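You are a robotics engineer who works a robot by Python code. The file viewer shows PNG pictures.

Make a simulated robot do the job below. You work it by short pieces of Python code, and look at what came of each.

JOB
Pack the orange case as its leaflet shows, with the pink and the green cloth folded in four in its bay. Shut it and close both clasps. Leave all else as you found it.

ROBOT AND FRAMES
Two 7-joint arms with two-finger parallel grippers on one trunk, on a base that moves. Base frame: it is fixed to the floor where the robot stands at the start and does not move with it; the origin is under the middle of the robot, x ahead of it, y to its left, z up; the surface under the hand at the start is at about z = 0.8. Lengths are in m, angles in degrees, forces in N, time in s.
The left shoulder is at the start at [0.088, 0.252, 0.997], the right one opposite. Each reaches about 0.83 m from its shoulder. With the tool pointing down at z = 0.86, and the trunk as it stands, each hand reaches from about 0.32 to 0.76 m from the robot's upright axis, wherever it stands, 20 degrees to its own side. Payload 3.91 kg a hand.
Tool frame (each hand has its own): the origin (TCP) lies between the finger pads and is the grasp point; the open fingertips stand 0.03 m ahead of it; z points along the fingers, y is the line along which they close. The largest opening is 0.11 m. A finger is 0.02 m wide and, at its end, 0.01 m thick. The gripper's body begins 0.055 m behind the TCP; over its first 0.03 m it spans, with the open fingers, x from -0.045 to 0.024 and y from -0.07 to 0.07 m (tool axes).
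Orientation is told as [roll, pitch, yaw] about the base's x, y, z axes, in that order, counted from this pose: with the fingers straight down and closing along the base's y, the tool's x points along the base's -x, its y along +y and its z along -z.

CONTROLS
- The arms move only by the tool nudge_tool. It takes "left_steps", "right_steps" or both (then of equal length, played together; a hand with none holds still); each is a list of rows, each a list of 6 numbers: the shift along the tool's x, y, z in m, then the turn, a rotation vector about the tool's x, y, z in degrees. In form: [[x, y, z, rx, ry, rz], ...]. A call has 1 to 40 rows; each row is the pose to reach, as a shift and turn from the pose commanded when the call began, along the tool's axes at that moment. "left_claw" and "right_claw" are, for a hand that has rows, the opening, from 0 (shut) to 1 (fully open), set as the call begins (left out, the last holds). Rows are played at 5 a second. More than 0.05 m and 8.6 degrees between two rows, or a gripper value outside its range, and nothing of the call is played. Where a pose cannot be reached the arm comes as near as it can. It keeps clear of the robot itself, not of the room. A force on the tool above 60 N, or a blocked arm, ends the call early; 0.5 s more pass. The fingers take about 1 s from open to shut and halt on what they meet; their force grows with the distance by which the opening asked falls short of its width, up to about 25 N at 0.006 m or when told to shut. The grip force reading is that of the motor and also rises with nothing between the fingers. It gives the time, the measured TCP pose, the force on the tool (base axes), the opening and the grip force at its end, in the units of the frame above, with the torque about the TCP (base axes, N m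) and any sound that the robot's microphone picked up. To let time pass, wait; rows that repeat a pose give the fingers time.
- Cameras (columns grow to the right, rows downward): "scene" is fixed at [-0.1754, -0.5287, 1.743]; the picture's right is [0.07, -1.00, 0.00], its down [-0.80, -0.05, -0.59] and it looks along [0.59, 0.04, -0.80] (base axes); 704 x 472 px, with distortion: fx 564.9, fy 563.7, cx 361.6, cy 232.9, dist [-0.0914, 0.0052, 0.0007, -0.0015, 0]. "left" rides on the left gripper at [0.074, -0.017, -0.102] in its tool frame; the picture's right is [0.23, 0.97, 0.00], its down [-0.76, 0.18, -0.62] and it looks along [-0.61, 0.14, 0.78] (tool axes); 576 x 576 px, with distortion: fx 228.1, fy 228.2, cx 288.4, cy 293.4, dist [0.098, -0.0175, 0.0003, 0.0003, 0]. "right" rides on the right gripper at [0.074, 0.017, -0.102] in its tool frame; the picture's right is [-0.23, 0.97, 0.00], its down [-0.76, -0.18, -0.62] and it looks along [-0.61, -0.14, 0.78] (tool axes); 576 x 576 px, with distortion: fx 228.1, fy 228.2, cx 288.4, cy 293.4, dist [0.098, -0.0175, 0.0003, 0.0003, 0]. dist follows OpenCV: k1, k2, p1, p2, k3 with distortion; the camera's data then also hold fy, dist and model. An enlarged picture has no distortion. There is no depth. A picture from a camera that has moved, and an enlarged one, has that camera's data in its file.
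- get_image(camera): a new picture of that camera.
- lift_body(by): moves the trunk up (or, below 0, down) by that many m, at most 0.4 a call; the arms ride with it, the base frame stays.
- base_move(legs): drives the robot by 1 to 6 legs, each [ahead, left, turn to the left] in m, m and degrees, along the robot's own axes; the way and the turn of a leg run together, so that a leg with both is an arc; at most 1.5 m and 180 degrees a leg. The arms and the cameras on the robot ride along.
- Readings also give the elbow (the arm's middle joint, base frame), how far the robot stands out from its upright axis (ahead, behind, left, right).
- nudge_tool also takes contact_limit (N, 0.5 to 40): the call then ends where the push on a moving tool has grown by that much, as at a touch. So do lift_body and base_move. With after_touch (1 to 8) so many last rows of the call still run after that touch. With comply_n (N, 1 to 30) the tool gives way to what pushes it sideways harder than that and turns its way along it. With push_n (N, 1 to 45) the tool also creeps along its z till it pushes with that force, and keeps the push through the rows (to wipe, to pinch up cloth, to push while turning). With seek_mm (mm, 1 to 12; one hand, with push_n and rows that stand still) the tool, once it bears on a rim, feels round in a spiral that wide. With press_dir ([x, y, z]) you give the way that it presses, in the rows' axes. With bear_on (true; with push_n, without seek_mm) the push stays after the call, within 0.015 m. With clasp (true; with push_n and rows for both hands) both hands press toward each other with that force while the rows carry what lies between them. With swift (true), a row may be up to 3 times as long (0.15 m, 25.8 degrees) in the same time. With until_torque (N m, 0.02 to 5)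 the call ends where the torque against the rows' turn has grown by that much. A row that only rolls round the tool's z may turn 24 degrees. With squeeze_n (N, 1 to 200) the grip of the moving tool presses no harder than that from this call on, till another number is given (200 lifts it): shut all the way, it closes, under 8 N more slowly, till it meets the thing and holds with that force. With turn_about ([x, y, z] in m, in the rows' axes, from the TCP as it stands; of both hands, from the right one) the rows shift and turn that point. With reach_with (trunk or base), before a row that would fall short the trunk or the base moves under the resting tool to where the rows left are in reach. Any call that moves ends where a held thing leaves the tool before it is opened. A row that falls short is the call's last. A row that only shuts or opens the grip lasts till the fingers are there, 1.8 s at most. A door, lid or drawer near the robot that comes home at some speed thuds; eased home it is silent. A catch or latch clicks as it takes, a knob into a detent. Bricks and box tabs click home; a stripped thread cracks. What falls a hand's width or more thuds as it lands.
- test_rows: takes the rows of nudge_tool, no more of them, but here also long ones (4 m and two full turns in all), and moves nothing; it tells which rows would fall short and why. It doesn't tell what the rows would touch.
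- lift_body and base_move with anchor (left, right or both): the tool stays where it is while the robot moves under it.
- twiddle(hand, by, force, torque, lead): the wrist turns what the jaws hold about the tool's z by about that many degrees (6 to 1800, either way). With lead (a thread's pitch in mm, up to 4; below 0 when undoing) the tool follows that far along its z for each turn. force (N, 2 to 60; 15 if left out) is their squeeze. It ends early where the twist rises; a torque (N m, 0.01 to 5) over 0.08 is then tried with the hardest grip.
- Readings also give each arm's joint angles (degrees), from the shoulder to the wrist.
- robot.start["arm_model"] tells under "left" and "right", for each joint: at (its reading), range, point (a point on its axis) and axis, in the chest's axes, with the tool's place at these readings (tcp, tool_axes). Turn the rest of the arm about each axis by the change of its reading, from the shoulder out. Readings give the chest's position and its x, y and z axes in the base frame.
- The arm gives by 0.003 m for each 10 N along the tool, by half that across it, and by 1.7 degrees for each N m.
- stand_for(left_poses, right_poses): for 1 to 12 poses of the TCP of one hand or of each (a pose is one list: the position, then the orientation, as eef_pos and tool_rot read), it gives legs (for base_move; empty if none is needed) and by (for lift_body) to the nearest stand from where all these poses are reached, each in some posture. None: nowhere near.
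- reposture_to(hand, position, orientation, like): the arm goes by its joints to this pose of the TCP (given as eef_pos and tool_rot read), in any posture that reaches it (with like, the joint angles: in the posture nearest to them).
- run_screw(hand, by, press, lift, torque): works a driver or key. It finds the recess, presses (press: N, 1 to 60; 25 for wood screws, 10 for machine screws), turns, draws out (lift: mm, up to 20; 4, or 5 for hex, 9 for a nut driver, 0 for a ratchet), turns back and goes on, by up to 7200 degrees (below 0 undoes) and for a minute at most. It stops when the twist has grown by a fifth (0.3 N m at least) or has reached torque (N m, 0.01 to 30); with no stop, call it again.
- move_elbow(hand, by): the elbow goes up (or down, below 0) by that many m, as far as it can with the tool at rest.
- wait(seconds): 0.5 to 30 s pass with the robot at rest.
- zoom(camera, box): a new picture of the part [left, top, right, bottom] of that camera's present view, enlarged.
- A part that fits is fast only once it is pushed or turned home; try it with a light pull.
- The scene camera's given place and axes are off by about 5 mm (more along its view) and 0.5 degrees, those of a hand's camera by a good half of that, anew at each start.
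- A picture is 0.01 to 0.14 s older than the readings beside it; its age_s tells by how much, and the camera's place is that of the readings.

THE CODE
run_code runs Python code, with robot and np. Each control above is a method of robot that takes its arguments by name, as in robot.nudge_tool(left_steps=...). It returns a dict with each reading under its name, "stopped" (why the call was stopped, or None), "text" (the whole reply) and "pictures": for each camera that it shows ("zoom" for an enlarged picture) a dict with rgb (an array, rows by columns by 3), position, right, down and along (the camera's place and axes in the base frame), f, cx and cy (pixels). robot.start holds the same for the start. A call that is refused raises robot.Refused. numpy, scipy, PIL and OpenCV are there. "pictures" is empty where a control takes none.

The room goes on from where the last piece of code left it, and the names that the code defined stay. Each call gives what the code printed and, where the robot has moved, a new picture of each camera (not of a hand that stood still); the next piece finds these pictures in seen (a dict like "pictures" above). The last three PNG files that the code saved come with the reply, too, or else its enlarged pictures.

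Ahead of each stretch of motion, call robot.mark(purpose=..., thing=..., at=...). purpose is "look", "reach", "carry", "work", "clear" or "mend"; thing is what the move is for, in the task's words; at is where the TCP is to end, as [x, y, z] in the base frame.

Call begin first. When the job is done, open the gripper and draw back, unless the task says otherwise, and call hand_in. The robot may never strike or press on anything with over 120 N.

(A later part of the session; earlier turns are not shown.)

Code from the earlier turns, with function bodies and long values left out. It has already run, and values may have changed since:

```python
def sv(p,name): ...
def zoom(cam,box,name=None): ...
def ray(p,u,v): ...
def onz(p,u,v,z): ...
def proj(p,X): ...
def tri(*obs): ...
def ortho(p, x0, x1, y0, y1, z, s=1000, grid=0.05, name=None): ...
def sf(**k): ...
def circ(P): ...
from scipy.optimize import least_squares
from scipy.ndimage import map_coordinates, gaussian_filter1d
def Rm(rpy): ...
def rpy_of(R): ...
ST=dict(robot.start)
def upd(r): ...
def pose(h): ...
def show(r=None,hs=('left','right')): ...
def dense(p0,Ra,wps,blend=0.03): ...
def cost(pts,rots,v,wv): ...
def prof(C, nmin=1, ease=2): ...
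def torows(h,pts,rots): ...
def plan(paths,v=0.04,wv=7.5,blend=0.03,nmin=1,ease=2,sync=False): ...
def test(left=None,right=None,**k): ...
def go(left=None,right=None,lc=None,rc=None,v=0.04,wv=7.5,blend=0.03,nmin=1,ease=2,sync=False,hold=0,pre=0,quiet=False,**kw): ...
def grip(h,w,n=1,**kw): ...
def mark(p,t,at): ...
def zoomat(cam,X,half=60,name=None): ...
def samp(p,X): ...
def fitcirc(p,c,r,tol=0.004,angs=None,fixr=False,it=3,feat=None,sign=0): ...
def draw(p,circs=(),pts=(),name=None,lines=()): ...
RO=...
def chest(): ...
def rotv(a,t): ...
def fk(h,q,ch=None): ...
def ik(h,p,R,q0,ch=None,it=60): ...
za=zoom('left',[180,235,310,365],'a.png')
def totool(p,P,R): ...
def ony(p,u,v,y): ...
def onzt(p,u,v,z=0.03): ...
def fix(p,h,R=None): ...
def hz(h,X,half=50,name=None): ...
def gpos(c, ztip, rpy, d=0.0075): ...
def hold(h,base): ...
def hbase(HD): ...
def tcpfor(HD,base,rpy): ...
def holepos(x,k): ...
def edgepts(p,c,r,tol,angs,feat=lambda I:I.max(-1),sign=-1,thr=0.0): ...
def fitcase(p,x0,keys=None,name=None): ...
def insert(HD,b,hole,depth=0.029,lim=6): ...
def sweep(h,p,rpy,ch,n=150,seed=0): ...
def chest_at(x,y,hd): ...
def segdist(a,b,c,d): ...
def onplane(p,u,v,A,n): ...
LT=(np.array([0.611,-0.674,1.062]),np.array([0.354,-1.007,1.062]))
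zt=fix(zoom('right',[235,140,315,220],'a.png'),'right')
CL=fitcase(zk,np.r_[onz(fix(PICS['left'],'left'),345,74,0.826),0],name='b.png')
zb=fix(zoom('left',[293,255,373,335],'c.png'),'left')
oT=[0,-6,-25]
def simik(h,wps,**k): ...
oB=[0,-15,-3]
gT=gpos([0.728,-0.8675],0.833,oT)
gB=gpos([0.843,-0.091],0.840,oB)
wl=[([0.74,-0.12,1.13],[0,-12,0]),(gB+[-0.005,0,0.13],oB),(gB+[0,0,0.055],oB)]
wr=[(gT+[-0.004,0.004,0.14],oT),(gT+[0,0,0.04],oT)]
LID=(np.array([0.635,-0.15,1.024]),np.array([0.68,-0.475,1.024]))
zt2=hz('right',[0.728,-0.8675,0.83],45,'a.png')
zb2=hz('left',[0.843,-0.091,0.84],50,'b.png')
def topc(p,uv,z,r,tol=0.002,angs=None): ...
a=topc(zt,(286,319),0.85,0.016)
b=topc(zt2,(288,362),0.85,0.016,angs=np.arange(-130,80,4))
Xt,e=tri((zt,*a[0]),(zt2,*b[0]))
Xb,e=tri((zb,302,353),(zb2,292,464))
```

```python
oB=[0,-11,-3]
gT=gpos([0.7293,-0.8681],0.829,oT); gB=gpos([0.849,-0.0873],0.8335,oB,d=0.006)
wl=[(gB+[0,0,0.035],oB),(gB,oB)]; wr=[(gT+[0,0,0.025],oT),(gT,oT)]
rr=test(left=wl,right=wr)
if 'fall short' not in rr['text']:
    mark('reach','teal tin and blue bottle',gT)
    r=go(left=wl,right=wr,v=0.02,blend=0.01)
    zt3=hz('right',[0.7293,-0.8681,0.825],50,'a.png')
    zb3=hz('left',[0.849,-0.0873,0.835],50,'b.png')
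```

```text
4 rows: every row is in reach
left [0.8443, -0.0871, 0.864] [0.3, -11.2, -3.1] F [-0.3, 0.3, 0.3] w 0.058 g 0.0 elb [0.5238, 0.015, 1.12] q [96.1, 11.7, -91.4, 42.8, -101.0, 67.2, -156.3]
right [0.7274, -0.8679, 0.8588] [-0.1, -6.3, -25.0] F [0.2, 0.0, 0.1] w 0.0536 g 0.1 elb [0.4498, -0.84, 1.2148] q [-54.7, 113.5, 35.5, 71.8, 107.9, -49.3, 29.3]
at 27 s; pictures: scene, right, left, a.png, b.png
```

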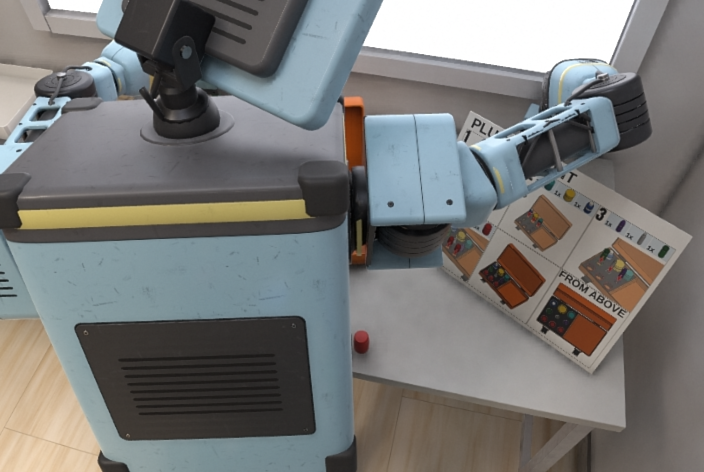

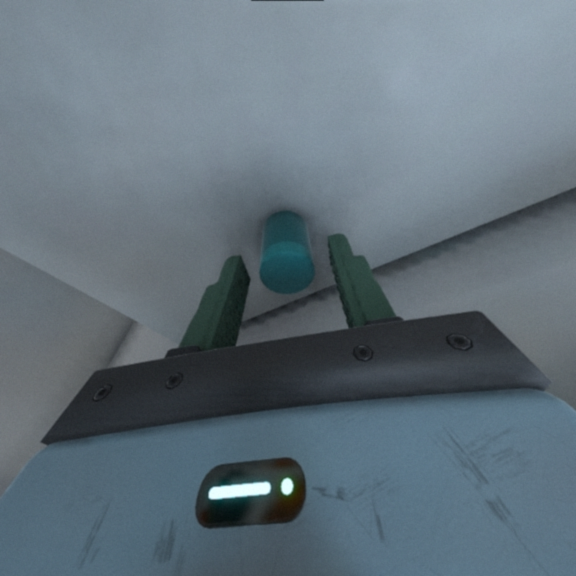

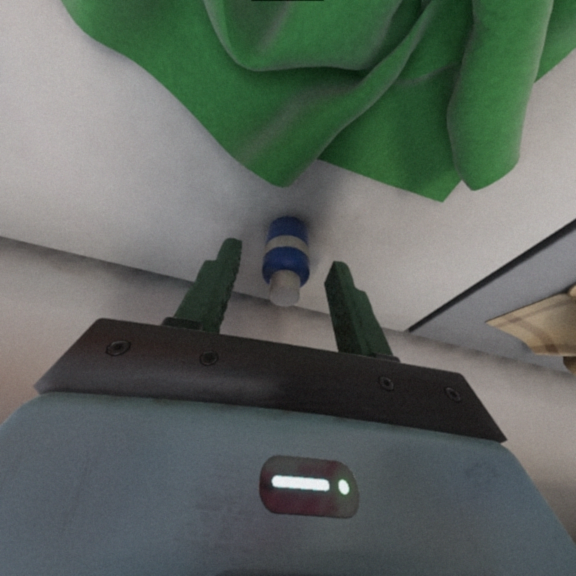

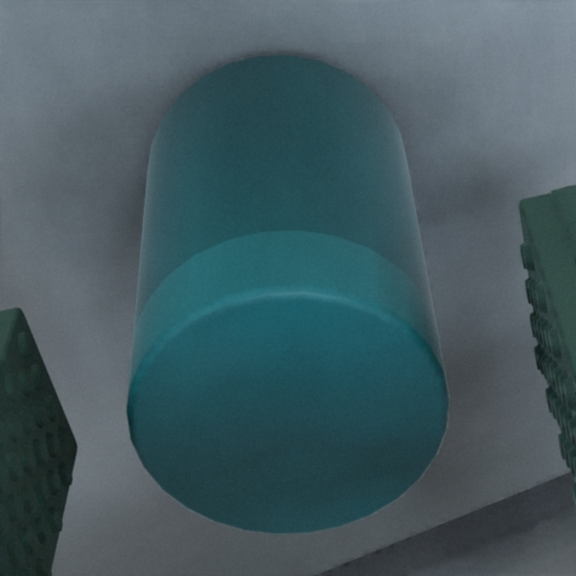

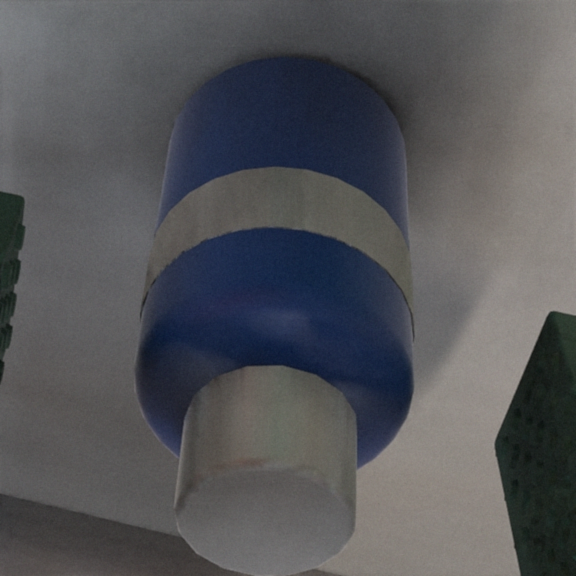

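```python
RI={'blue':0.015,'yellow':0.02,'teal':0.0165,'green':0.0115,'silver':0.0066,'purple':0.009,'red':0.014}
def bestedge(p,Xs,feat=None,sign=0):
    # Xs: (n,m,3) sample lines; returns the points of strongest edge
    n,m,_=Xs.shape; I=samp(p,Xs.reshape(-1,3)).reshape(n,m,3); ok=~np.isnan(I).any((1,2)); I=np.nan_to_num(I)
    sg=max(1,0.00015/np.linalg.norm(Xs[0,1]-Xs[0,0]))
    if feat is None: g=np.linalg.norm(gaussian_filter1d(I,sg,axis=1,order=1,mode='nearest'),axis=2)
    else:
        g=gaussian_filter1d(feat(I),sg,axis=1,order=1,mode='nearest'); g=np.abs(g) if sign==0 else g*sign
    j=g.argmax(1); ok&=(j>0)&(j<m-1)
    return Xs[np.arange(n),j][ok]
def fitcyl(p,c,r,h0=0.003,h1=0.025,tol=0.003,feat=None,sign=0,name=None,fixz=False):
    c=np.array(c,float); o=np.array(p['position'])
    for t in (tol,tol/2,0.0008):
        v=c[:2]-o[:2]; d=np.linalg.norm(v); a0=np.arctan2(v[1],v[0]); ha=np.arcsin(min(r/d,0.9))
        rr=np.linspace(r-t,r+t,61); obs=[]
        for s in(1,-1):
            a=a0+s*(np.pi/2+ha); D=np.array([np.cos(a),np.sin(a),0])
            E=bestedge(p,np.array([c+[0,0,z]+D*rr[:,None] for z in np.linspace(h0,h1,25)]),feat,sign)
            u=(E-o)[:,:2]; obs.append((s,u/np.linalg.norm(u,axis=1)[:,None]))
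        f=lambda x:np.concatenate([s*(np.cross(np.r_[x-o[:2],0],np.c_[u,0*u[:,0]])[:,2])-r for s,u in obs])
        S=least_squares(f,c[:2],loss='cauchy',f_scale=0.0001,x_scale=1e-3); e1=np.mean(np.abs(f(S.x))<0.0002)
        # keep the base on the same sight line
        k=np.linalg.norm(S.x-o[:2])/d; c=np.r_[S.x,o[2]+(c[2]-o[2])*k]
        aa=a0+np.pi+np.radians(np.linspace(-55,55,30)); D=np.stack([np.cos(aa),np.sin(aa),0*aa],1)
        E=bestedge(p,c+D[:,None]*rr[None,:,None],feat,sign)-o
        g=lambda z:np.linalg.norm((o+E*((z[0]-o[2])/E[:,2])[:,None]-c)[:,:2],axis=1)-r
        S=least_squares(g,[c[2]],loss='cauchy',f_scale=0.0001,x_scale=1e-3); c[2]=S.x[0]; e2=np.mean(np.abs(g(S.x))<0.0003)
    print('cyl',c,'inl',round(e1,2),round(e2,2))
    if name:
        L=[]
        for s in(1,-1):
            a=a0+s*(np.pi/2+ha); D=np.array([np.cos(a),np.sin(a),0])*r; L.append((c+D,c+D+[0,0,h1]))
        draw(p,[(c,r)],lines=L,name=name)
    return c
mark('reach','teal tin and blue bottle',gT)
r=upd(robot.nudge_tool(left_steps=[[0]*6],right_steps=[[0]*6],left_claw=0,right_claw=0)); show(r)
zt3=hz('right',[0.7293,-0.8681,0.825],50); zb3=hz('left',[0.849,-0.0873,0.835],50)
cT=fitcyl(zt3,[0.7293,-0.8681,0.797],0.0165,h1=0.02,feat=lambda I:I[...,1]-I[...,0],sign=-1,name='a.png')
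cB=fitcyl(zb3,[0.849,-0.0873,0.804],0.015,h1=0.017,feat=lambda I:I[...,2]-I[...,0],sign=-1,name='b.png')
print(fitcirc(zt3,[0.7293,-0.8681,0.845],0.0165,0.002,angs=np.arange(-80,30,4),fixr=True))
```

```text
left [0.8443, -0.087, 0.8641] [0.3, -11.2, -3.1] F [-0.3, 0.3, 0.3] w 0.0281 g 25.1 elb [0.5238, 0.015, 1.12] q [96.1, 11.7, -91.4, 42.8, -101.0, 67.2, -156.3]
right [0.7273, -0.8679, 0.8589] [-0.1, -6.3, -25.0] F [0.1, -0.2, 0.4] w 0.0317 g 25.2 elb [0.4498, -0.84, 1.2148] q [-54.7, 113.5, 35.5, 71.8, 107.8, -49.3, 29.3]
cyl [ 0.7289 -0.8686  0.7981] inl 1.0 1.0
cyl [ 0.8477 -0.0874  0.8071] inl 0.98 1.0
(array([ 0.7296, -0.8688,  0.845 ]), 0.0165, 1.0)
at 28 s; pictures: scene, right, left, a.png, b.png
```

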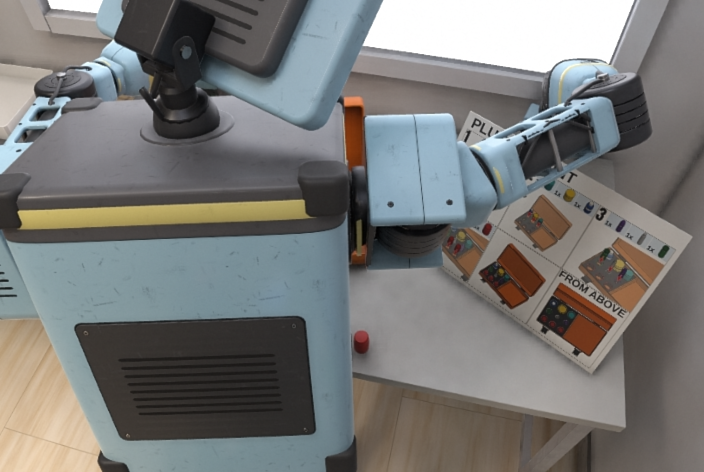

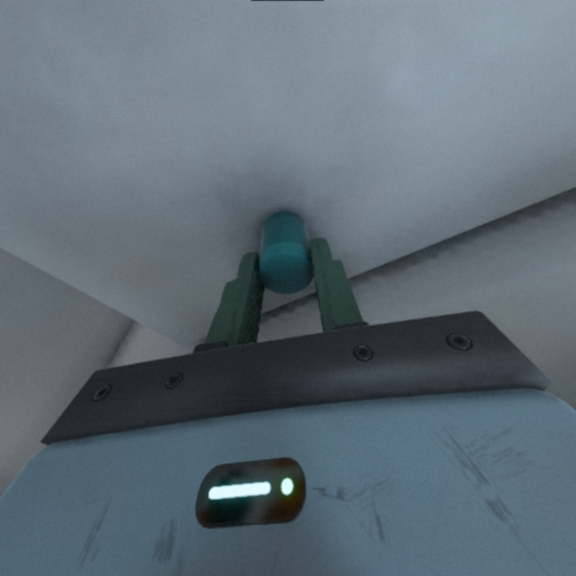

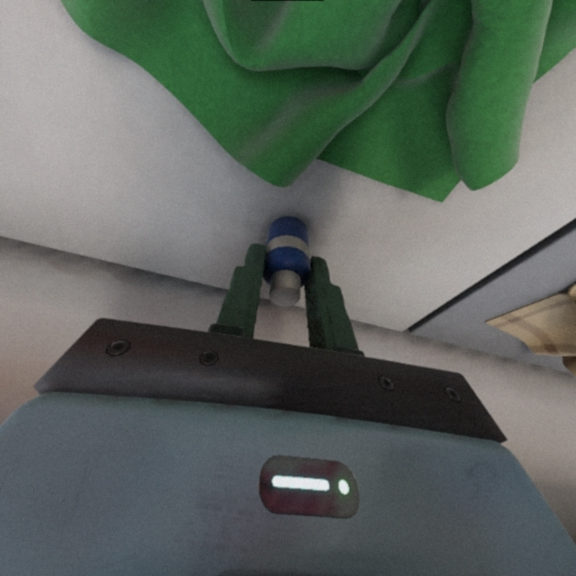

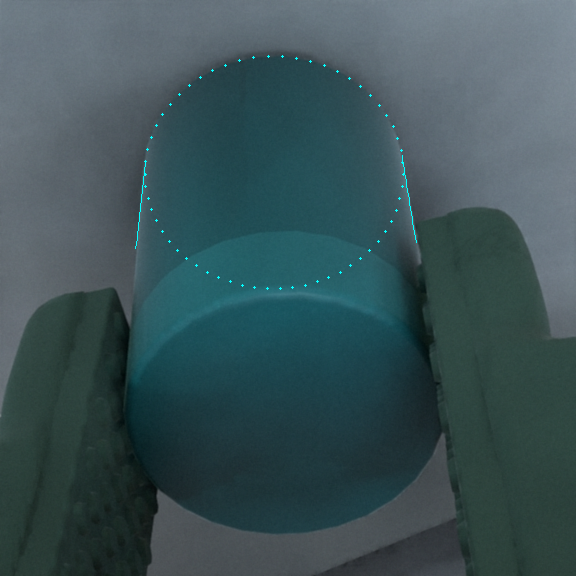

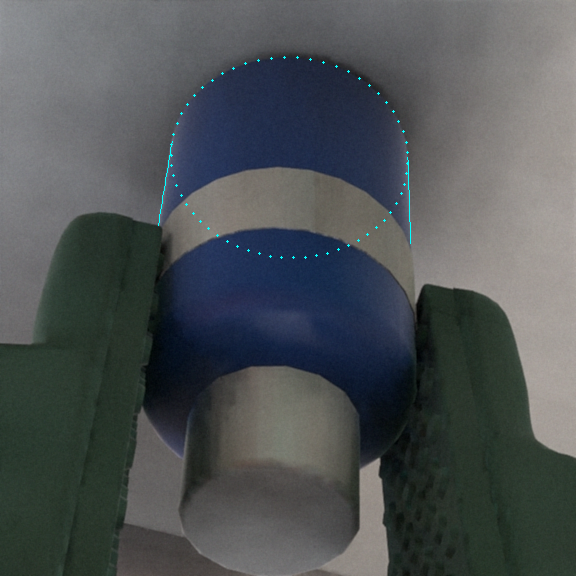

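```python
HT=hold('right',cT); HB=hold('left',cB)
def keepup(h,yaw):
    # the present orientation turned about the vertical to this yaw
    e=list(ST[h+'_tool_rot']); e[2]=yaw; return e
oB2=keepup('left',7); oT1=keepup('right',-10)
hb=holepos(CL,'blue'); tB=tcpfor(HB,hb+[0,0,0.012],oB2)
PL,RL=pose('left'); PR,RR=pose('right')
wl=[(PL+[0,0.005,0.08],RL),([0.75,-0.025,0.975],RL),([0.53,-0.03,0.975],oB2),(tB+[-0.012,0,0.045],oB2),(tB,oB2)]
wr=[(PR+[0,0,0.12],RR),([0.715,-0.85,1.16],RR),([0.58,-0.70,1.19],oT1)]
rr=test(left=wl,right=wr,blend=0.06)
for q,e,P in simik('left',wl)[::5]: print(q.round(0),round(e,4),P[3].round(2),round(segdist(P[3],P[5],*LID),3))
print(simik('right',wr)[-1][0])
if 'fall short' not in rr['text']:
    mark('carry','blue bottle',tcpfor(HB,hb-[0,0,0.019],oB2))
    r=go(left=wl,right=wr,blend=0.06)
    z6=fix(zoom('left',[170,40,450,320]),'left'); CL=fitcase(z6,CL,name='a.png')
    z5=hz('left',hbase(HB)+[0,0,0.012],50)
    b=fitcyl(z5,hbase(HB),0.015,h1=0.017,tol=0.0015,feat=lambda I:I[...,2]-I[...,0],sign=-1,name='b.png'); print(hbase(HB),holepos(CL,'blue'))
```

```text
17 rows: every row is in reach
[  96.   12.  -91.   43. -101.   67. -156.] 0.0 [0.52 0.02 1.12] 0.132
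[ 100.   14.  -91.   48. -100.   71. -154.] 0.0001 [0.52 0.03 1.14] 0.154
[ 103.   18.  -90.   54. -100.   74. -152.] 0.0001 [0.52 0.05 1.16] 0.176
[ 104.   28.  -90.   72. -100.   77. -145.] 0.0 [0.5  0.11 1.17] 0.195
[ 105.   39.  -90.   87. -101.   78. -140.] 0.0002 [0.46 0.15 1.18] 0.198
[ 105.   52.  -91.  114. -104.   81. -121.] 0.0 [0.41 0.21 1.18] 0.185
[ 104.   60.  -92.  136. -108.   85. -103.] 0.0 [0.37 0.23 1.18] 0.219
[ 102.   46.  -94.  136. -111.   88.  -89.] 0.0 [0.43 0.19 1.16] 0.189
[ 100.   32.  -95.  131. -114.   90.  -80.] 0.0 [0.48 0.12 1.14] 0.174
[  98.   30.  -97.  128. -117.   89.  -80.] 0.0 [0.49 0.12 1.13] 0.16
[  96.   30.  -98.  126. -120.   87.  -81.] 0.0 [0.48 0.11 1.12] 0.145
[   3.7435   98.0528   45.9427  120.7465  107.6451 -107.2776   54.199 ]
left [0.5444, -0.1876, 0.8992] [0.1, -11.2, 7.0] F [0.0, 0.4, -0.1] w 0.0281 g 25.0 elb [0.4841, 0.1128, 1.124] q [96.0, 29.9, -98.5, 125.6, -119.8, 86.4, -81.3]
right [0.5793, -0.6993, 1.1903] [0.0, -6.4, -10.4] F [0.0, 0.0, -0.2] w 0.0317 g 25.1 elb [0.342, -0.8809, 1.2601] q [5.5, 98.2, 43.9, 121.0, 107.8, -106.8, 54.6]
case [ 0.5047 -0.247   0.828  -0.3149] n 169 inl 0.96
cyl [ 0.5527 -0.1868  0.8345] inl 0.68 0.8
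[ 0.5478 -0.1876  0.8422] [ 0.5514 -0.1867  0.828 ]
at 32 s; pictures: scene, right, left, a.png, b.png
```

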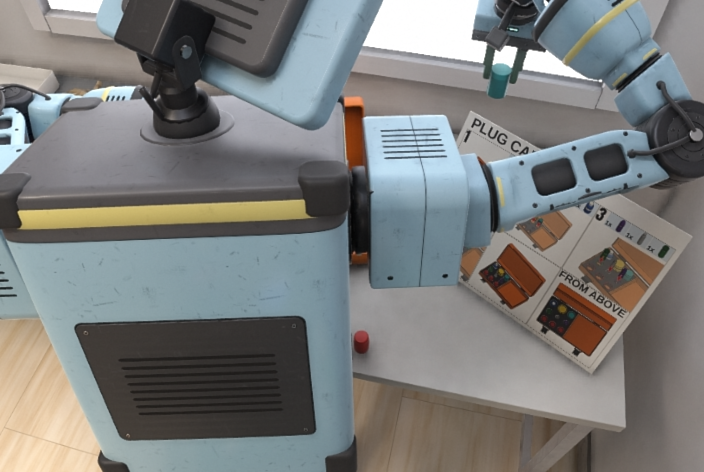

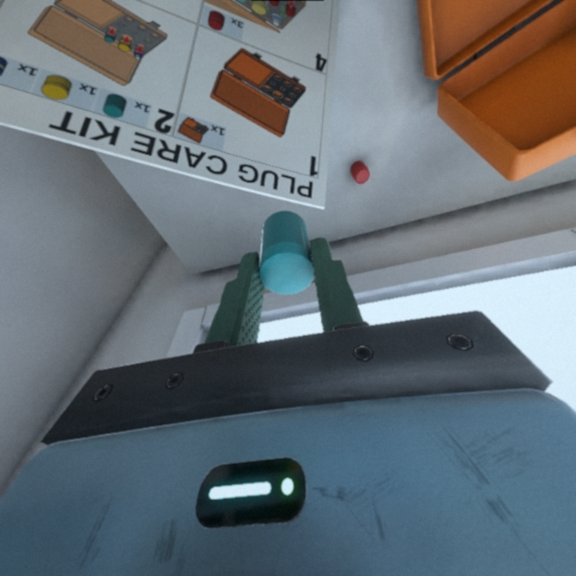

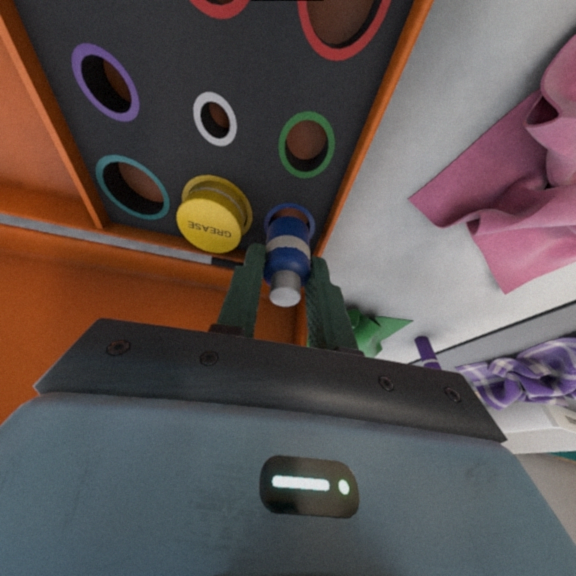

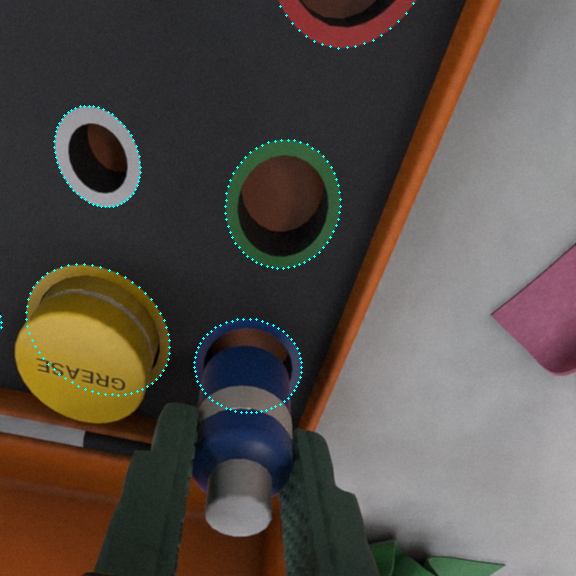

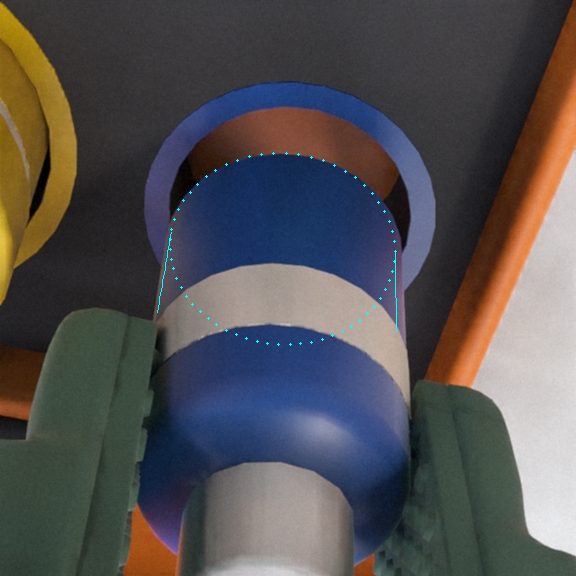

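```python
b=hbase(HB); hb=holepos(CL,'blue')
chk=fitcirc(z5,b,0.015,0.0012,angs=np.arange(140,235,3),fixr=True,feat=lambda I:I[...,2]-I[...,0],sign=-1); print(b,chk)
print(hb,fitcirc(z5,hb,RO['blue'],0.001,angs=np.arange(100,270,4),fixr=True))
if np.linalg.norm(chk[0]-b)<0.001:
    r=insert(HB,chk[0]+[0.0004,0,0],hb,depth=0.025,lim=5)
    z5=hz('left',hbase(HB)+[0,0,0.03],50,'a.png')
```

```text
[ 0.5478 -0.1876  0.8422] (array([ 0.5483, -0.1878,  0.8422]), 0.015, 1.0)
[ 0.5514 -0.1867  0.828 ] (array([ 0.5514, -0.1866,  0.828 ]), np.float64(0.019769603720848735), 1.0)
STOPPED: stopped in row 9 (left hand): the force on the tool changed by as much as was asked; the commanded pose now lies on the row's line, as far along as the tool got
left [0.5482, -0.1864, 0.8665] [0.0, -11.2, 7.0] F [-1.1, 0.2, 0.6] w 0.0281 g 25.0 elb [0.48, 0.1109, 1.1061] q [92.9, 29.6, -100.9, 122.4, -124.0, 83.5, -82.4]
base depth under foam 0.0185
at 34 s; pictures: scene, left, a.png
```

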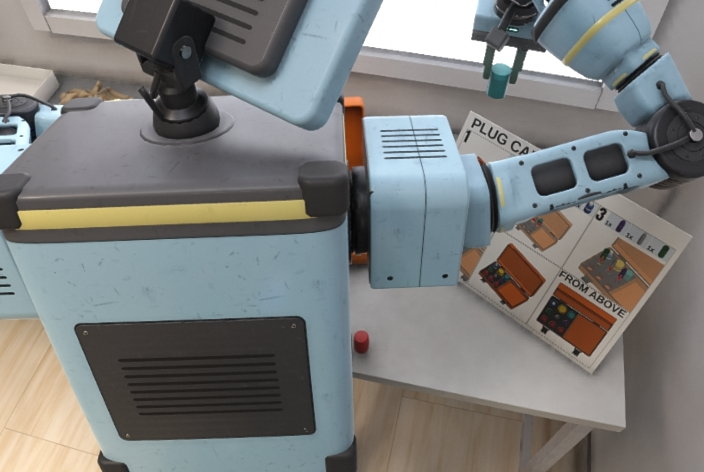

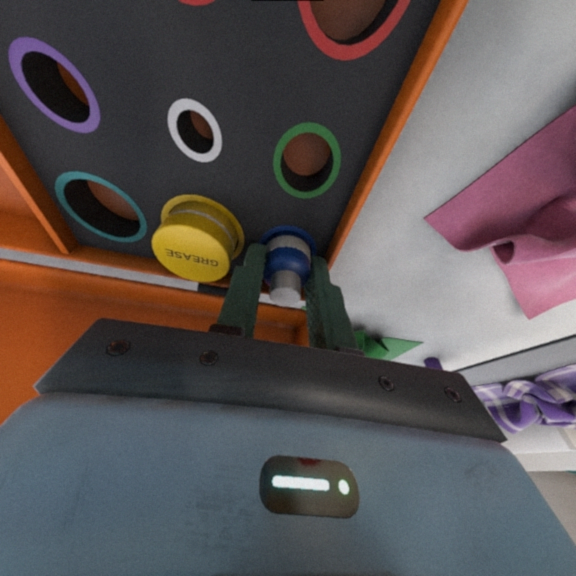

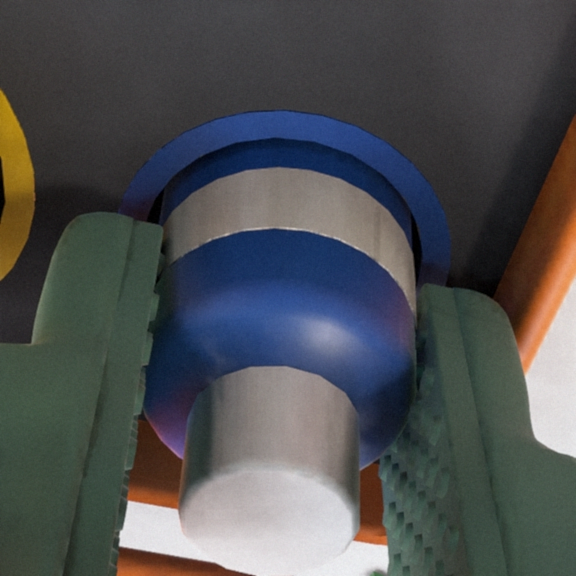

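```python
PL,RL=pose('left'); oP=[0,-5,15]
gP=gpos([0.671,0.057],0.838,oP)
wl=[(PL+[0,0,0.05],RL),([0.525,-0.17,0.95],RL),([0.53,-0.01,0.97],[0,-8,12]),(gP+[-0.005,0,0.085],oP),(gP+[0,0,0.055],oP)]
rr=test(left=wl,blend=0.05)
if 'fall short' not in rr['text']:
    mark('clear','blue bottle',PL+[0,0,0.05]); grip('left',0.036)
    mark('reach','purple tube',gP)
    r=go(left=wl,blend=0.05)
    zp1=hz('left',[0.671,0.057,0.84],50,'a.png')
oT2=keepup('right',7)
tgt=np.array([0.50,-0.36,1.16])
out=sweep('right',tgt,oT2,None,120)
for q,pts in sorted(out,key=lambda o:o[1][3][2])[::2]: print(q.round(0),pts[3].round(2))
```

```text
13 rows: every row is in reach
left [0.5484, -0.1871, 0.8666] [-0.2, -11.2, 7.1] F [0.3, -3.6, -0.3] w 0.0354 g 0.1 elb [0.479, 0.1122, 1.1059] q [92.8, 29.7, -100.9, 122.5, -124.0, 83.3, -82.4]
left [0.6683, 0.0584, 0.9236] [0.2, -4.8, 15.0] F [-0.5, -0.2, 0.2] w 0.0361 g 0.0 elb [0.3941, 0.2141, 1.1611] q [99.6, 53.9, -91.1, 97.4, -101.1, 79.0, -126.9]
[ 111.   21.  -59.  130.  105. -115.  111.] [ 0.6  -0.62  1.22]
[111.  21. -59. 130. -75. 115. -70.] [ 0.6  -0.62  1.22]
[ 111.   21.  -60.  130.  105. -115.  110.] [ 0.6  -0.62  1.22]
[111.  21. -60. 130. -75. 115. -70.] [ 0.59 -0.62  1.22]
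[111.  21. -60. 130. -75. 114. -70.] [ 0.59 -0.62  1.22]
[111.  21. -60. 130. -75. 114. -70.] [ 0.59 -0.62  1.22]
[111.  21. -60. 130. -75. 114. -70.] [ 0.59 -0.62  1.22]
[111.  21. -60. 130. -75. 114. -70.] [ 0.59 -0.62  1.22]
[111.  21. -60. 130. -75. 114. -70.] [ 0.59 -0.62  1.22]
[112.  22. -61. 130. -74. 114. -70.] [ 0.59 -0.62  1.23]
[ 112.   22.  -61.  130.  106. -113.  110.] [ 0.59 -0.62  1.23]
[ 115.   23.  -63.  130.  106. -111.  109.] [ 0.59 -0.63  1.24]
[ 117.   24.  -66.  130.  107. -108.  108.] [ 0.59 -0.63  1.25]
[ 122.   26.  -70.  130.  109. -103.  107.] [ 0.58 -0.64  1.28]
[ 164.   25. -111.  130.  127.  -67.   88.] [ 0.47 -0.65  1.45]
[ 169.   24. -116.  130.  130.  -63.   85.] [ 0.45 -0.65  1.46]
[ 169.   23. -117.  130.  -49.   62.  -96.] [ 0.45 -0.65  1.47]
[ 170.   23. -117.  130.  -49.   62.  -96.] [ 0.45 -0.65  1.47]
at 37 s; pictures: scene, left, a.png
```

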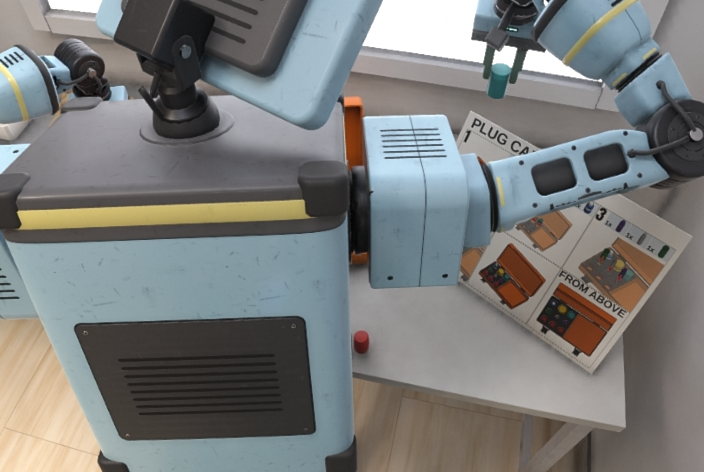

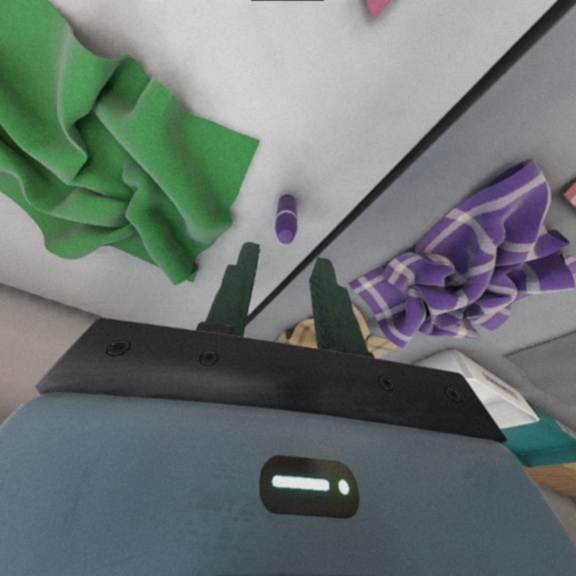

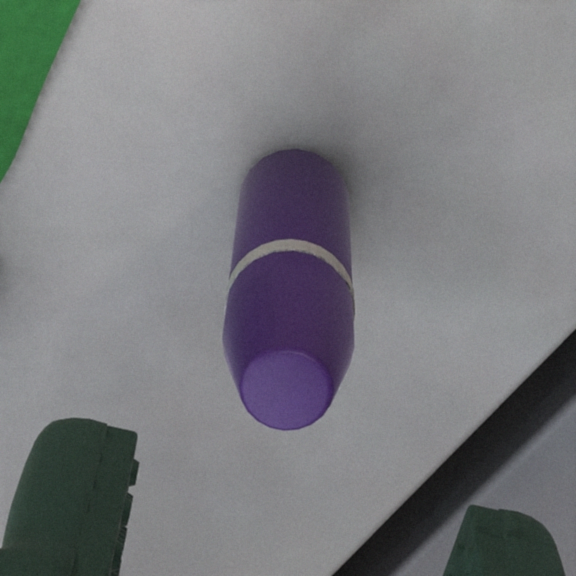

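```python
q0=np.array(ST['right_joint angles'])
for tgt,like in (([0.50,-0.36,1.16],[119,25,-68,130,108,-106,107]),([0.52,-0.40,1.15],[119,30,-70,130,108,-106,100])):
    q1,e,_=ik('right',np.array(tgt),Rm(oT2),like); print(q1,e)
    for s in np.linspace(0,1,9):
        P,R,pts,_=fk('right',q0+(q1-q0)*s); print(round(s,2),P.round(3),'tilt',round(np.degrees(np.arccos(-R[2,2]))),'elbow',pts[3].round(2),'wrist',pts[5].round(2))
```

```text
[ 119.2225   25.0166  -67.8208  129.8743  107.8842 -105.8131  107.6128] 2.0874544538948465e-05
0.0 [ 0.58  -0.699  1.19 ] tilt 6 elbow [ 0.34 -0.88  1.26] wrist [ 0.56 -0.7   1.38]
0.12 [ 0.572 -0.702  1.162] tilt 9 elbow [ 0.33 -0.89  1.21] wrist [ 0.55 -0.73  1.35]
0.25 [ 0.574 -0.678  1.137] tilt 16 elbow [ 0.34 -0.88  1.16] wrist [ 0.56 -0.73  1.32]
0.38 [ 0.581 -0.629  1.124] tilt 23 elbow [ 0.38 -0.86  1.12] wrist [ 0.57 -0.7   1.3 ]
0.5 [ 0.585 -0.566  1.126] tilt 27 elbow [ 0.43 -0.83  1.1 ] wrist [ 0.59 -0.65  1.3 ]
0.62 [ 0.577 -0.498  1.139] tilt 27 elbow [ 0.49 -0.79  1.11] wrist [ 0.59 -0.58  1.31]
0.75 [ 0.556 -0.436  1.154] tilt 22 elbow [ 0.54 -0.74  1.14] wrist [ 0.57 -0.5   1.33]
0.88 [ 0.527 -0.388  1.163] tilt 12 elbow [ 0.57 -0.69  1.19] wrist [ 0.53 -0.43  1.35]
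1.0 [ 0.5  -0.36  1.16] tilt 6 elbow [ 0.58 -0.64  1.26] wrist [ 0.48 -0.36  1.35]
[ 118.2392   34.3565  -68.8648  132.5257  106.9642 -104.9532  100.4354] 2.2627838989269984e-06
0.0 [ 0.58  -0.699  1.19 ] tilt 6 elbow [ 0.34 -0.88  1.26] wrist [ 0.56 -0.7   1.38]
0.12 [ 0.571 -0.702  1.164] tilt 8 elbow [ 0.33 -0.89  1.22] wrist [ 0.55 -0.72  1.35]
0.25 [ 0.571 -0.681  1.14 ] tilt 14 elbow [ 0.34 -0.89  1.17] wrist [ 0.56 -0.72  1.32]
0.38 [ 0.577 -0.639  1.126] tilt 20 elbow [ 0.37 -0.87  1.14] wrist [ 0.57 -0.7   1.3 ]
0.5 [ 0.58  -0.584  1.124] tilt 23 elbow [ 0.42 -0.85  1.12] wrist [ 0.58 -0.66  1.3 ]
0.62 [ 0.576 -0.524  1.131] tilt 23 elbow [ 0.47 -0.82  1.12] wrist [ 0.58 -0.6   1.31]
0.75 [ 0.561 -0.469  1.142] tilt 19 elbow [ 0.52 -0.78  1.15] wrist [ 0.57 -0.53  1.32]
0.88 [ 0.54  -0.425  1.15 ] tilt 11 elbow [ 0.55 -0.73  1.19] wrist [ 0.54 -0.46  1.34]
1.0 [ 0.52 -0.4   1.15] tilt 6 elbow [ 0.57 -0.69  1.25] wrist [ 0.5  -0.4   1.34]
at 37 s; pictures: none, as the robot has not moved
```

```python
def jclear(h,q0,q1,n=13):
    m=9;zm=9;xm=0;tl=0;dev=0
    Pa=fk(h,q0)[0];Pb=fk(h,q1)[0]
    for s in np.linspace(0,1,n):
        P,R,pts,_=fk(h,q0+(q1-q0)*s)
        m=min(m,segdist(pts[1],pts[3],*LT),segdist(pts[3],pts[5],*LT)); zm=min(zm,P[2]); xm=max(xm,P[0]); tl=max(tl,np.degrees(np.arccos(-R[2,2])))
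        dev=max(dev,segdist(P,P,Pa,Pb))
    return round(m,3),round(zm,3),round(xm,3),round(tl),round(dev,3)
res=[]
for tgt in ([0.50,-0.36,1.16],[0.52,-0.45,1.17],[0.53,-0.52,1.18],[0.54,-0.6,1.18]):
    for j1 in (120,135,150,165):
        q1,e,pts=ik('right',np.array(tgt),Rm(oT2),[j1,45,50-j1,130,110,-105+(j1-120)*0.7,90])
        if e<1e-3: print(tgt,q1.round(0),pts[3].round(2),jclear('right',q0,q1))
```

```text
[0.5, -0.36, 1.16] [ 124.   27.  -72.  130.  109. -101.  106.] [ 0.58 -0.65  1.29] (np.float64(0.056), np.float64(1.128), np.float64(0.586), 28, np.float64(0.06))
[0.5, -0.36, 1.16] [136.  29. -84. 130. 113. -90. 102.] [ 0.55 -0.66  1.34] (np.float64(0.071), np.float64(1.139), np.float64(0.59), 31, np.float64(0.054))
[0.5, -0.36, 1.16] [148.  29. -96. 130. 118. -80.  97.] [ 0.52 -0.67  1.39] (np.float64(0.08), np.float64(1.147), np.float64(0.592), 35, np.float64(0.051))
[0.5, -0.36, 1.16] [ 160.   27. -107.  130.  124.  -71.   91.] [ 0.48 -0.66  1.43] (np.float64(0.087), np.float64(1.153), np.float64(0.592), 39, np.float64(0.051))
[0.52, -0.45, 1.17] [ 123.   45.  -68.  135.  113. -105.   94.] [ 0.54 -0.75  1.27] (np.float64(0.088), np.float64(1.141), np.float64(0.58), 21, np.float64(0.044))
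[0.52, -0.45, 1.17] [136.  47. -83. 135. 115. -95.  89.] [ 0.51 -0.76  1.31] (np.float64(0.103), np.float64(1.147), np.float64(0.58), 23, np.float64(0.039))
[0.52, -0.45, 1.17] [150.  47. -98. 135. 119. -86.  85.] [ 0.48 -0.76  1.36] (np.float64(0.111), np.float64(1.152), np.float64(0.58), 26, np.float64(0.037))
[0.52, -0.45, 1.17] [ 163.   45. -112.  135.  123.  -78.   80.] [ 0.45 -0.75  1.4 ] (np.float64(0.115), np.float64(1.154), np.float64(0.58), 29, np.float64(0.037))
[0.53, -0.52, 1.18] [ 122.   59.  -65.  136.  115. -108.   81.] [ 0.49 -0.81  1.25] (np.float64(0.116), np.float64(1.154), np.float64(0.58), 15, np.float64(0.034))
[0.53, -0.52, 1.18] [ 137.   61.  -82.  136.  116. -101.   77.] [ 0.46 -0.82  1.29] (np.float64(0.13), np.float64(1.156), np.float64(0.58), 17, np.float64(0.031))
[0.53, -0.52, 1.18] [152.  61. -99. 136. 118. -94.  74.] [ 0.44 -0.82  1.32] (np.float64(0.137), np.float64(1.157), np.float64(0.58), 19, np.float64(0.03))
[0.53, -0.52, 1.18] [ 167.   59. -116.  136.  121.  -86.   70.] [ 0.41 -0.82  1.36] (np.float64(0.138), np.float64(1.157), np.float64(0.58), 22, np.float64(0.032))
[0.54, -0.6, 1.18] [ 119.   74.  -62.  134.  113. -111.   64.] [ 0.41 -0.86  1.23] (np.float64(0.149), np.float64(1.164), np.float64(0.58), 9, np.float64(0.027))
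[0.54, -0.6, 1.18] [ 136.   76.  -81.  134.  114. -106.   62.] [ 0.4  -0.86  1.25] (np.float64(0.158), np.float64(1.164), np.float64(0.58), 10, np.float64(0.026))
[0.54, -0.6, 1.18] [ 154.   76. -101.  134.  115. -102.   60.] [ 0.39 -0.86  1.27] (np.float64(0.163), np.float64(1.163), np.float64(0.58), 12, np.float64(0.025))
[0.54, -0.6, 1.18] [ 170.   74. -119.  134.  116.  -98.   58.] [ 0.37 -0.86  1.29] (np.float64(0.164), np.float64(1.16), np.float64(0.58), 13, np.float64(0.025))
at 37 s; pictures: none, as the robot has not moved
```

```python
tgt=[0.53,-0.52,1.18]
q1,e,pts=ik('right',np.array(tgt),Rm(oT2),[145,61,-91,136,117,-97,75]); print(q1,jclear('right',q0,q1))
mark('carry','teal tin',tgt)
r=upd(robot.reposture_to(hand='right',position=tgt,orientation=[float(x) for x in oT2],like=[float(x) for x in q1])); show(r)
```

```text
[145.0297  61.4294 -90.9986 135.7004 117.4114 -96.9117  75.5071] (np.float64(0.135), np.float64(1.157), np.float64(0.58), 18, np.float64(0.03))
Traceback (most recent call last):
  File "code44", line 5, in <module>
    r=upd(robot.reposture_to(hand='right',position=tgt,orientation=[float(x) for x in oT2],like=[float(x) for x in q1])); show(r)
          ~~~~~~~~~~~~~~~~~~^^^^^^^^^^^^^^^^^^^^^^^^^^^^^^^^^^^^^^^^^^^^^^^^^^^^^^^^^^^^^^^^^^^^^^^^^^^^^^^^^^^^^^^^^^^
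Refused: it found no way there; nothing moved
at 37 s; pictures: scene
```

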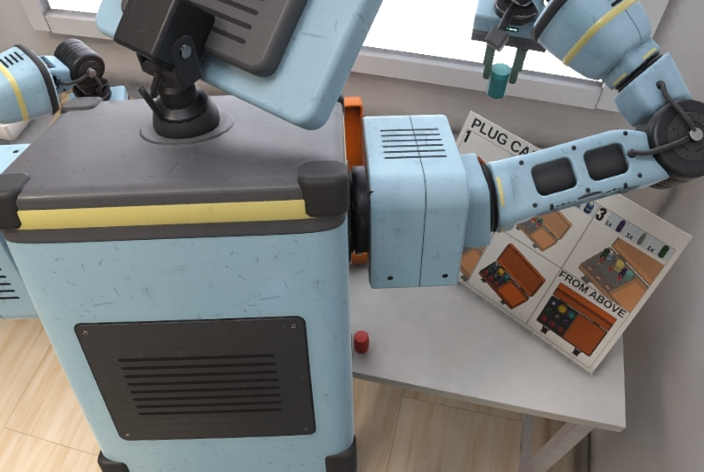

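```python
for tgt in ([0.53,-0.52,1.18],[0.60,-0.52,1.17],[0.62,-0.56,1.16],[0.58,-0.45,1.16]):
    print(tgt); test(right=[(tgt,oT2)])
    q1,e,pts=ik('right',np.array(tgt),Rm(oT2),[140,55,-91,125,112,-97,75]); print(q1.round(0),pts[3].round(2),jclear('right',q0,q1))
test(right=[([0.53,-0.50,1.15],oT2),([0.53,-0.33,1.0],oT2),([0.56,-0.30,0.87],oT2)])
```

```text
[0.53, -0.52, 1.18]
7 rows: every row is in reach
[143.  61. -88. 136. 117. -98.  76.] [ 0.45 -0.82  1.3 ] (np.float64(0.133), np.float64(1.157), np.float64(0.58), 18, np.float64(0.03))
[0.6, -0.52, 1.17]
7 rows: every row is in reach
[138.  58. -92. 124. 109. -97.  67.] [ 0.47 -0.81  1.29] (np.float64(0.122), np.float64(1.14), np.float64(0.602), 18, np.float64(0.043))
[0.62, -0.56, 1.16]
6 rows: every row is in reach
[136.  64. -93. 122. 106. -98.  59.] [ 0.45 -0.83  1.28] (np.float64(0.131), np.float64(1.136), np.float64(0.62), 15, np.float64(0.043))
[0.58, -0.45, 1.16]
9 rows: every row is in reach
[138.  47. -92. 126. 110. -92.  79.] [ 0.51 -0.76  1.32] (np.float64(0.102), np.float64(1.135), np.float64(0.599), 23, np.float64(0.048))
17 rows: right hand would fall short: row 11, 12, 13, 14, 15, 16, 17 (row 11: joint 2 at its end (1 is at the shoulder); short by 0.01 m and 0.0 degrees; another posture of the arm reaches the last pose; with reach_with the robot looks for a place from which the rows are in reach)
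at 37 s; pictures: scene
```

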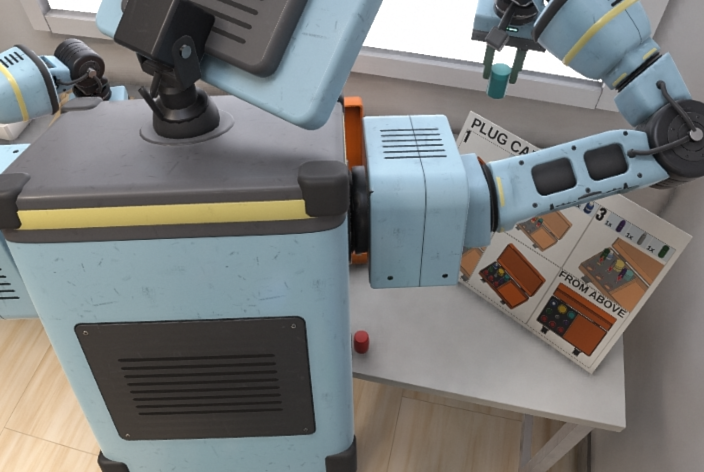

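```python
done=False
for tgt,yaw,like in (([0.60,-0.58,1.18],0,[138,68,-88,125,110,-100,60]),([0.58,-0.63,1.19],-5,[135,78,-85,127,110,-104,60]),([0.62,-0.66,1.20],-10,[125,75,-75,117,107,-106,55])):
    o=keepup('right',yaw)
    q1,e,pts=ik('right',np.array(tgt),Rm(o),like); c=jclear('right',q0,q1); print(q1.round(0),c)
    if c[0]<0.13: continue
    mark('carry','teal tin',tgt)
    try:
        r=upd(robot.reposture_to(hand='right',position=tgt,orientation=[float(x) for x in o],like=[float(x) for x in q1])); show(r); done=True; break
    except robot.Refused as ex: print('refused',ex)
```

```text
[ 138.   67.  -90.  124.  109. -103.   65.] (np.float64(0.14), np.float64(1.15), np.float64(0.6), 14, np.float64(0.037))
refused it found no way there; nothing moved
[ 137.   76.  -85.  125.  109. -109.   64.] (np.float64(0.158), np.float64(1.164), np.float64(0.581), 10, np.float64(0.027))
refused it found no way there; nothing moved
[ 128.   74.  -75.  115.  103. -113.   61.] (np.float64(0.15), np.float64(1.165), np.float64(0.62), 9, np.float64(0.029))
refused it found no way there; nothing moved
at 37 s; pictures: scene
```

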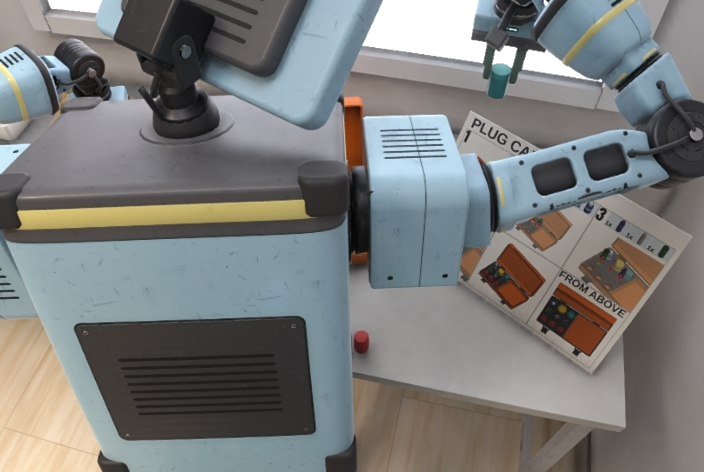

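```python
fP=lambda I:I[...,2]-I[...,1]
c=fitcyl(zp1,onz(zp1,293,196,0.806),0.009,h1=0.028,feat=fP,sign=-1,name='a.png')
o=np.array(zp1['position'])
for nm,uv,rad in (('band',(291,245),0.009),('top',(287,390),0.0)):
    oo,d=ray(zp1,*uv); v=c[:2]-o[:2]; t=(np.linalg.norm(v)-rad)/np.linalg.norm(d[:2]); print(nm,oo+d*t)
print('taper starts',[ (oo+d*(np.linalg.norm(c[:2]-o[:2])/np.linalg.norm(d[:2]))).round(4) for oo,d in [ray(zp1,223,335)]])
print(tri((zp1,287,390),(fix(za,'left',Rm([0.1,-0.2,-0.3])),510,256)))
cP=c
```

```text
cyl [0.6695 0.057  0.805 ] inl 0.92 1.0
band [0.6614 0.053  0.8406]
top [0.6694 0.0572 0.8642]
taper starts [array([0.6728, 0.0488, 0.8511])]
(array([0.6808, 0.0604, 0.8408]), [0.0024, 0.0024])
at 37 s; pictures: a.png
```

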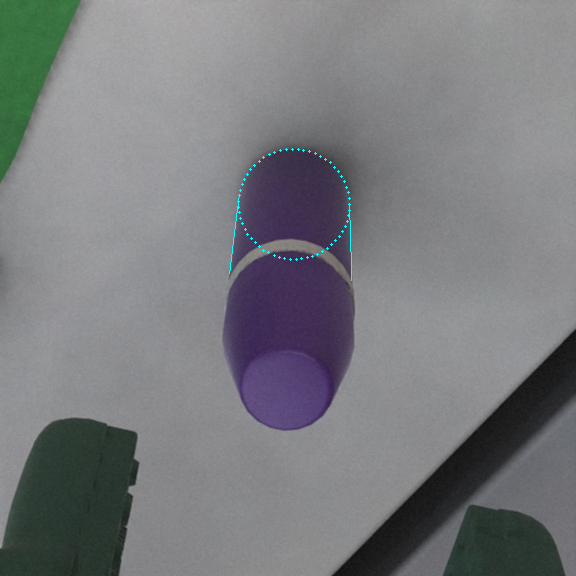

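```python
for tgt,yaw in (([0.55,-0.56,1.13],0),([0.53,-0.50,1.10],5)):
    o=keepup('right',yaw)
    out=sweep('right',tgt,o,None,150)
    out=[x for x in out if x[0][5]<0 and x[0][4]>0]
    print(tgt)
    for q,pts in sorted(out,key=lambda o:o[0][0])[::2]: print(q.round(0),pts[3].round(2),[float(x) for x in jclear('right',q0,q)])
```

```text
[0.55, -0.56, 1.13]
[ -66.  111.  112.  138.  105. -105.   77.] [ 0.45 -0.84  1.22] [0.163, 1.13, 0.58, 9.0, 0.011]
[-35. 110.  78. 138. 108. -94.  74.] [ 0.42 -0.85  1.28] [0.217, 1.13, 0.58, 8.0, 0.01]
[-15. 114.  56. 138. 110. -86.  71.] [ 0.4  -0.84  1.32] [0.217, 1.13, 0.581, 8.0, 0.012]
[ -5. 118.  43. 138. 112. -80.  69.] [ 0.39 -0.83  1.35] [0.217, 1.13, 0.581, 8.0, 0.015]
[ -3. 119.  41. 138. 113. -78.  68.] [ 0.39 -0.83  1.35] [0.217, 1.13, 0.582, 9.0, 0.016]
[  5. 124.  31. 138. 116. -72.  65.] [ 0.37 -0.82  1.39] [0.217, 1.13, 0.583, 9.0, 0.019]
[  7. 126.  28. 138. 117. -69.  64.] [ 0.37 -0.81  1.4 ] [0.217, 1.13, 0.583, 9.0, 0.02]
[  9. 129.  25. 138. 119. -66.  62.] [ 0.36 -0.8   1.41] [0.217, 1.13, 0.584, 9.0, 0.021]
[ 12. 133.  21. 138. 121. -63.  60.] [ 0.35 -0.79  1.43] [0.217, 1.13, 0.584, 8.0, 0.023]
[ 14. 138.  16. 138. 125. -57.  56.] [ 0.34 -0.77  1.45] [0.217, 1.13, 0.584, 8.0, 0.025]
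[ 17. 147.  11. 138. 132. -50.  49.] [ 0.33 -0.73  1.48] [0.217, 1.13, 0.584, 7.0, 0.027]
[ 17. 147.  10. 138. 132. -50.  49.] [ 0.33 -0.73  1.48] [0.217, 1.13, 0.584, 7.0, 0.027]
[ 17. 147.  10. 138. 132. -50.  49.] [ 0.33 -0.73  1.48] [0.217, 1.13, 0.584, 7.0, 0.027]
[ 17. 147.  10. 138. 132. -50.  49.] [ 0.33 -0.73  1.48] [0.217, 1.13, 0.584, 7.0, 0.027]
[  94.   63.  -45.  138.  103. -115.   80.] [ 0.47 -0.83  1.18] [0.1, 1.123, 0.58, 8.0, 0.043]
[  94.   63.  -45.  138.  103. -115.   80.] [ 0.47 -0.83  1.18] [0.1, 1.123, 0.58, 8.0, 0.043]
[  96.   64.  -47.  138.  103. -114.   80.] [ 0.46 -0.83  1.18] [0.105, 1.124, 0.58, 8.0, 0.042]
[ 107.   67.  -60.  138.  104. -108.   78.] [ 0.45 -0.84  1.21] [0.122, 1.126, 0.58, 9.0, 0.038]
[ 127.   70.  -82.  138.  106. -100.   76.] [ 0.44 -0.85  1.25] [0.139, 1.128, 0.58, 11.0, 0.033]
[ 170.   65. -130.  138.  111.  -83.   70.] [ 0.4  -0.84  1.33] [0.146, 1.128, 0.58, 17.0, 0.029]
[0.53, -0.5, 1.1]
[ -66.  122.  107.  142.  101. -100.   87.] [ 0.49 -0.8   1.22] [0.163, 1.1, 0.581, 12.0, 0.02]
[-60. 121. 100. 142. 102. -97.  86.] [ 0.49 -0.81  1.24] [0.181, 1.1, 0.581, 11.0, 0.021]
[-28. 123.  65. 142. 107. -79.  81.] [ 0.46 -0.8   1.33] [0.217, 1.1, 0.584, 11.0, 0.025]
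[-15. 128.  51. 142. 110. -70.  78.] [ 0.44 -0.79  1.37] [0.217, 1.1, 0.586, 11.0, 0.029]
[ -7. 133.  42. 142. 113. -63.  75.] [ 0.42 -0.77  1.4 ] [0.217, 1.1, 0.587, 11.0, 0.033]
[ -2. 138.  35. 142. 116. -57.  72.] [ 0.41 -0.76  1.43] [0.217, 1.1, 0.588, 11.0, 0.037]
[  1. 141.  31. 142. 119. -53.  70.] [ 0.4  -0.74  1.45] [0.217, 1.1, 0.588, 11.0, 0.039]
[  4. 145.  28. 142. 121. -49.  67.] [ 0.39 -0.73  1.46] [0.217, 1.1, 0.588, 11.0, 0.04]
[  5. 147.  26. 142. 123. -47.  65.] [ 0.38 -0.72  1.47] [0.217, 1.1, 0.588, 10.0, 0.041]
[  5. 147.  26. 142. 123. -47.  65.] [ 0.38 -0.72  1.47] [0.217, 1.1, 0.588, 10.0, 0.041]
[  5. 147.  26. 142. 123. -47.  65.] [ 0.38 -0.72  1.47] [0.217, 1.1, 0.588, 10.0, 0.041]
[  5. 147.  26. 142. 123. -47.  65.] [ 0.38 -0.72  1.47] [0.217, 1.1, 0.588, 10.0, 0.041]
[  5. 147.  26. 142. 123. -47.  65.] [ 0.38 -0.72  1.47] [0.217, 1.1, 0.588, 10.0, 0.041]
[  92.   51.  -49.  142.   99. -115.   89.] [ 0.52 -0.78  1.15] [0.067, 1.094, 0.58, 10.0, 0.056]
[  93.   51.  -49.  142.   99. -115.   89.] [ 0.52 -0.78  1.15] [0.067, 1.094, 0.58, 10.0, 0.056]
[  94.   52.  -51.  142.   99. -114.   89.] [ 0.51 -0.78  1.16] [0.07, 1.095, 0.58, 10.0, 0.055]
[  94.   52.  -51.  142.   99. -114.   89.] [ 0.51 -0.78  1.16] [0.07, 1.095, 0.58, 10.0, 0.055]
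[  96.   53.  -53.  142.   99. -112.   89.] [ 0.51 -0.79  1.17] [0.075, 1.096, 0.58, 10.0, 0.053]
[ 113.   58.  -73.  142.  101. -100.   87.] [ 0.5  -0.8   1.22] [0.103, 1.1, 0.58, 13.0, 0.043]
[118.  59. -78. 142. 102. -98.  86.] [ 0.49 -0.81  1.24] [0.108, 1.1, 0.58, 13.0, 0.042]
[ 167.   51. -131.  142.  110.  -69.   78.] [ 0.43 -0.79  1.38] [0.123, 1.1, 0.581, 25.0, 0.039]
at 37 s; pictures: none, as the robot has not moved
```

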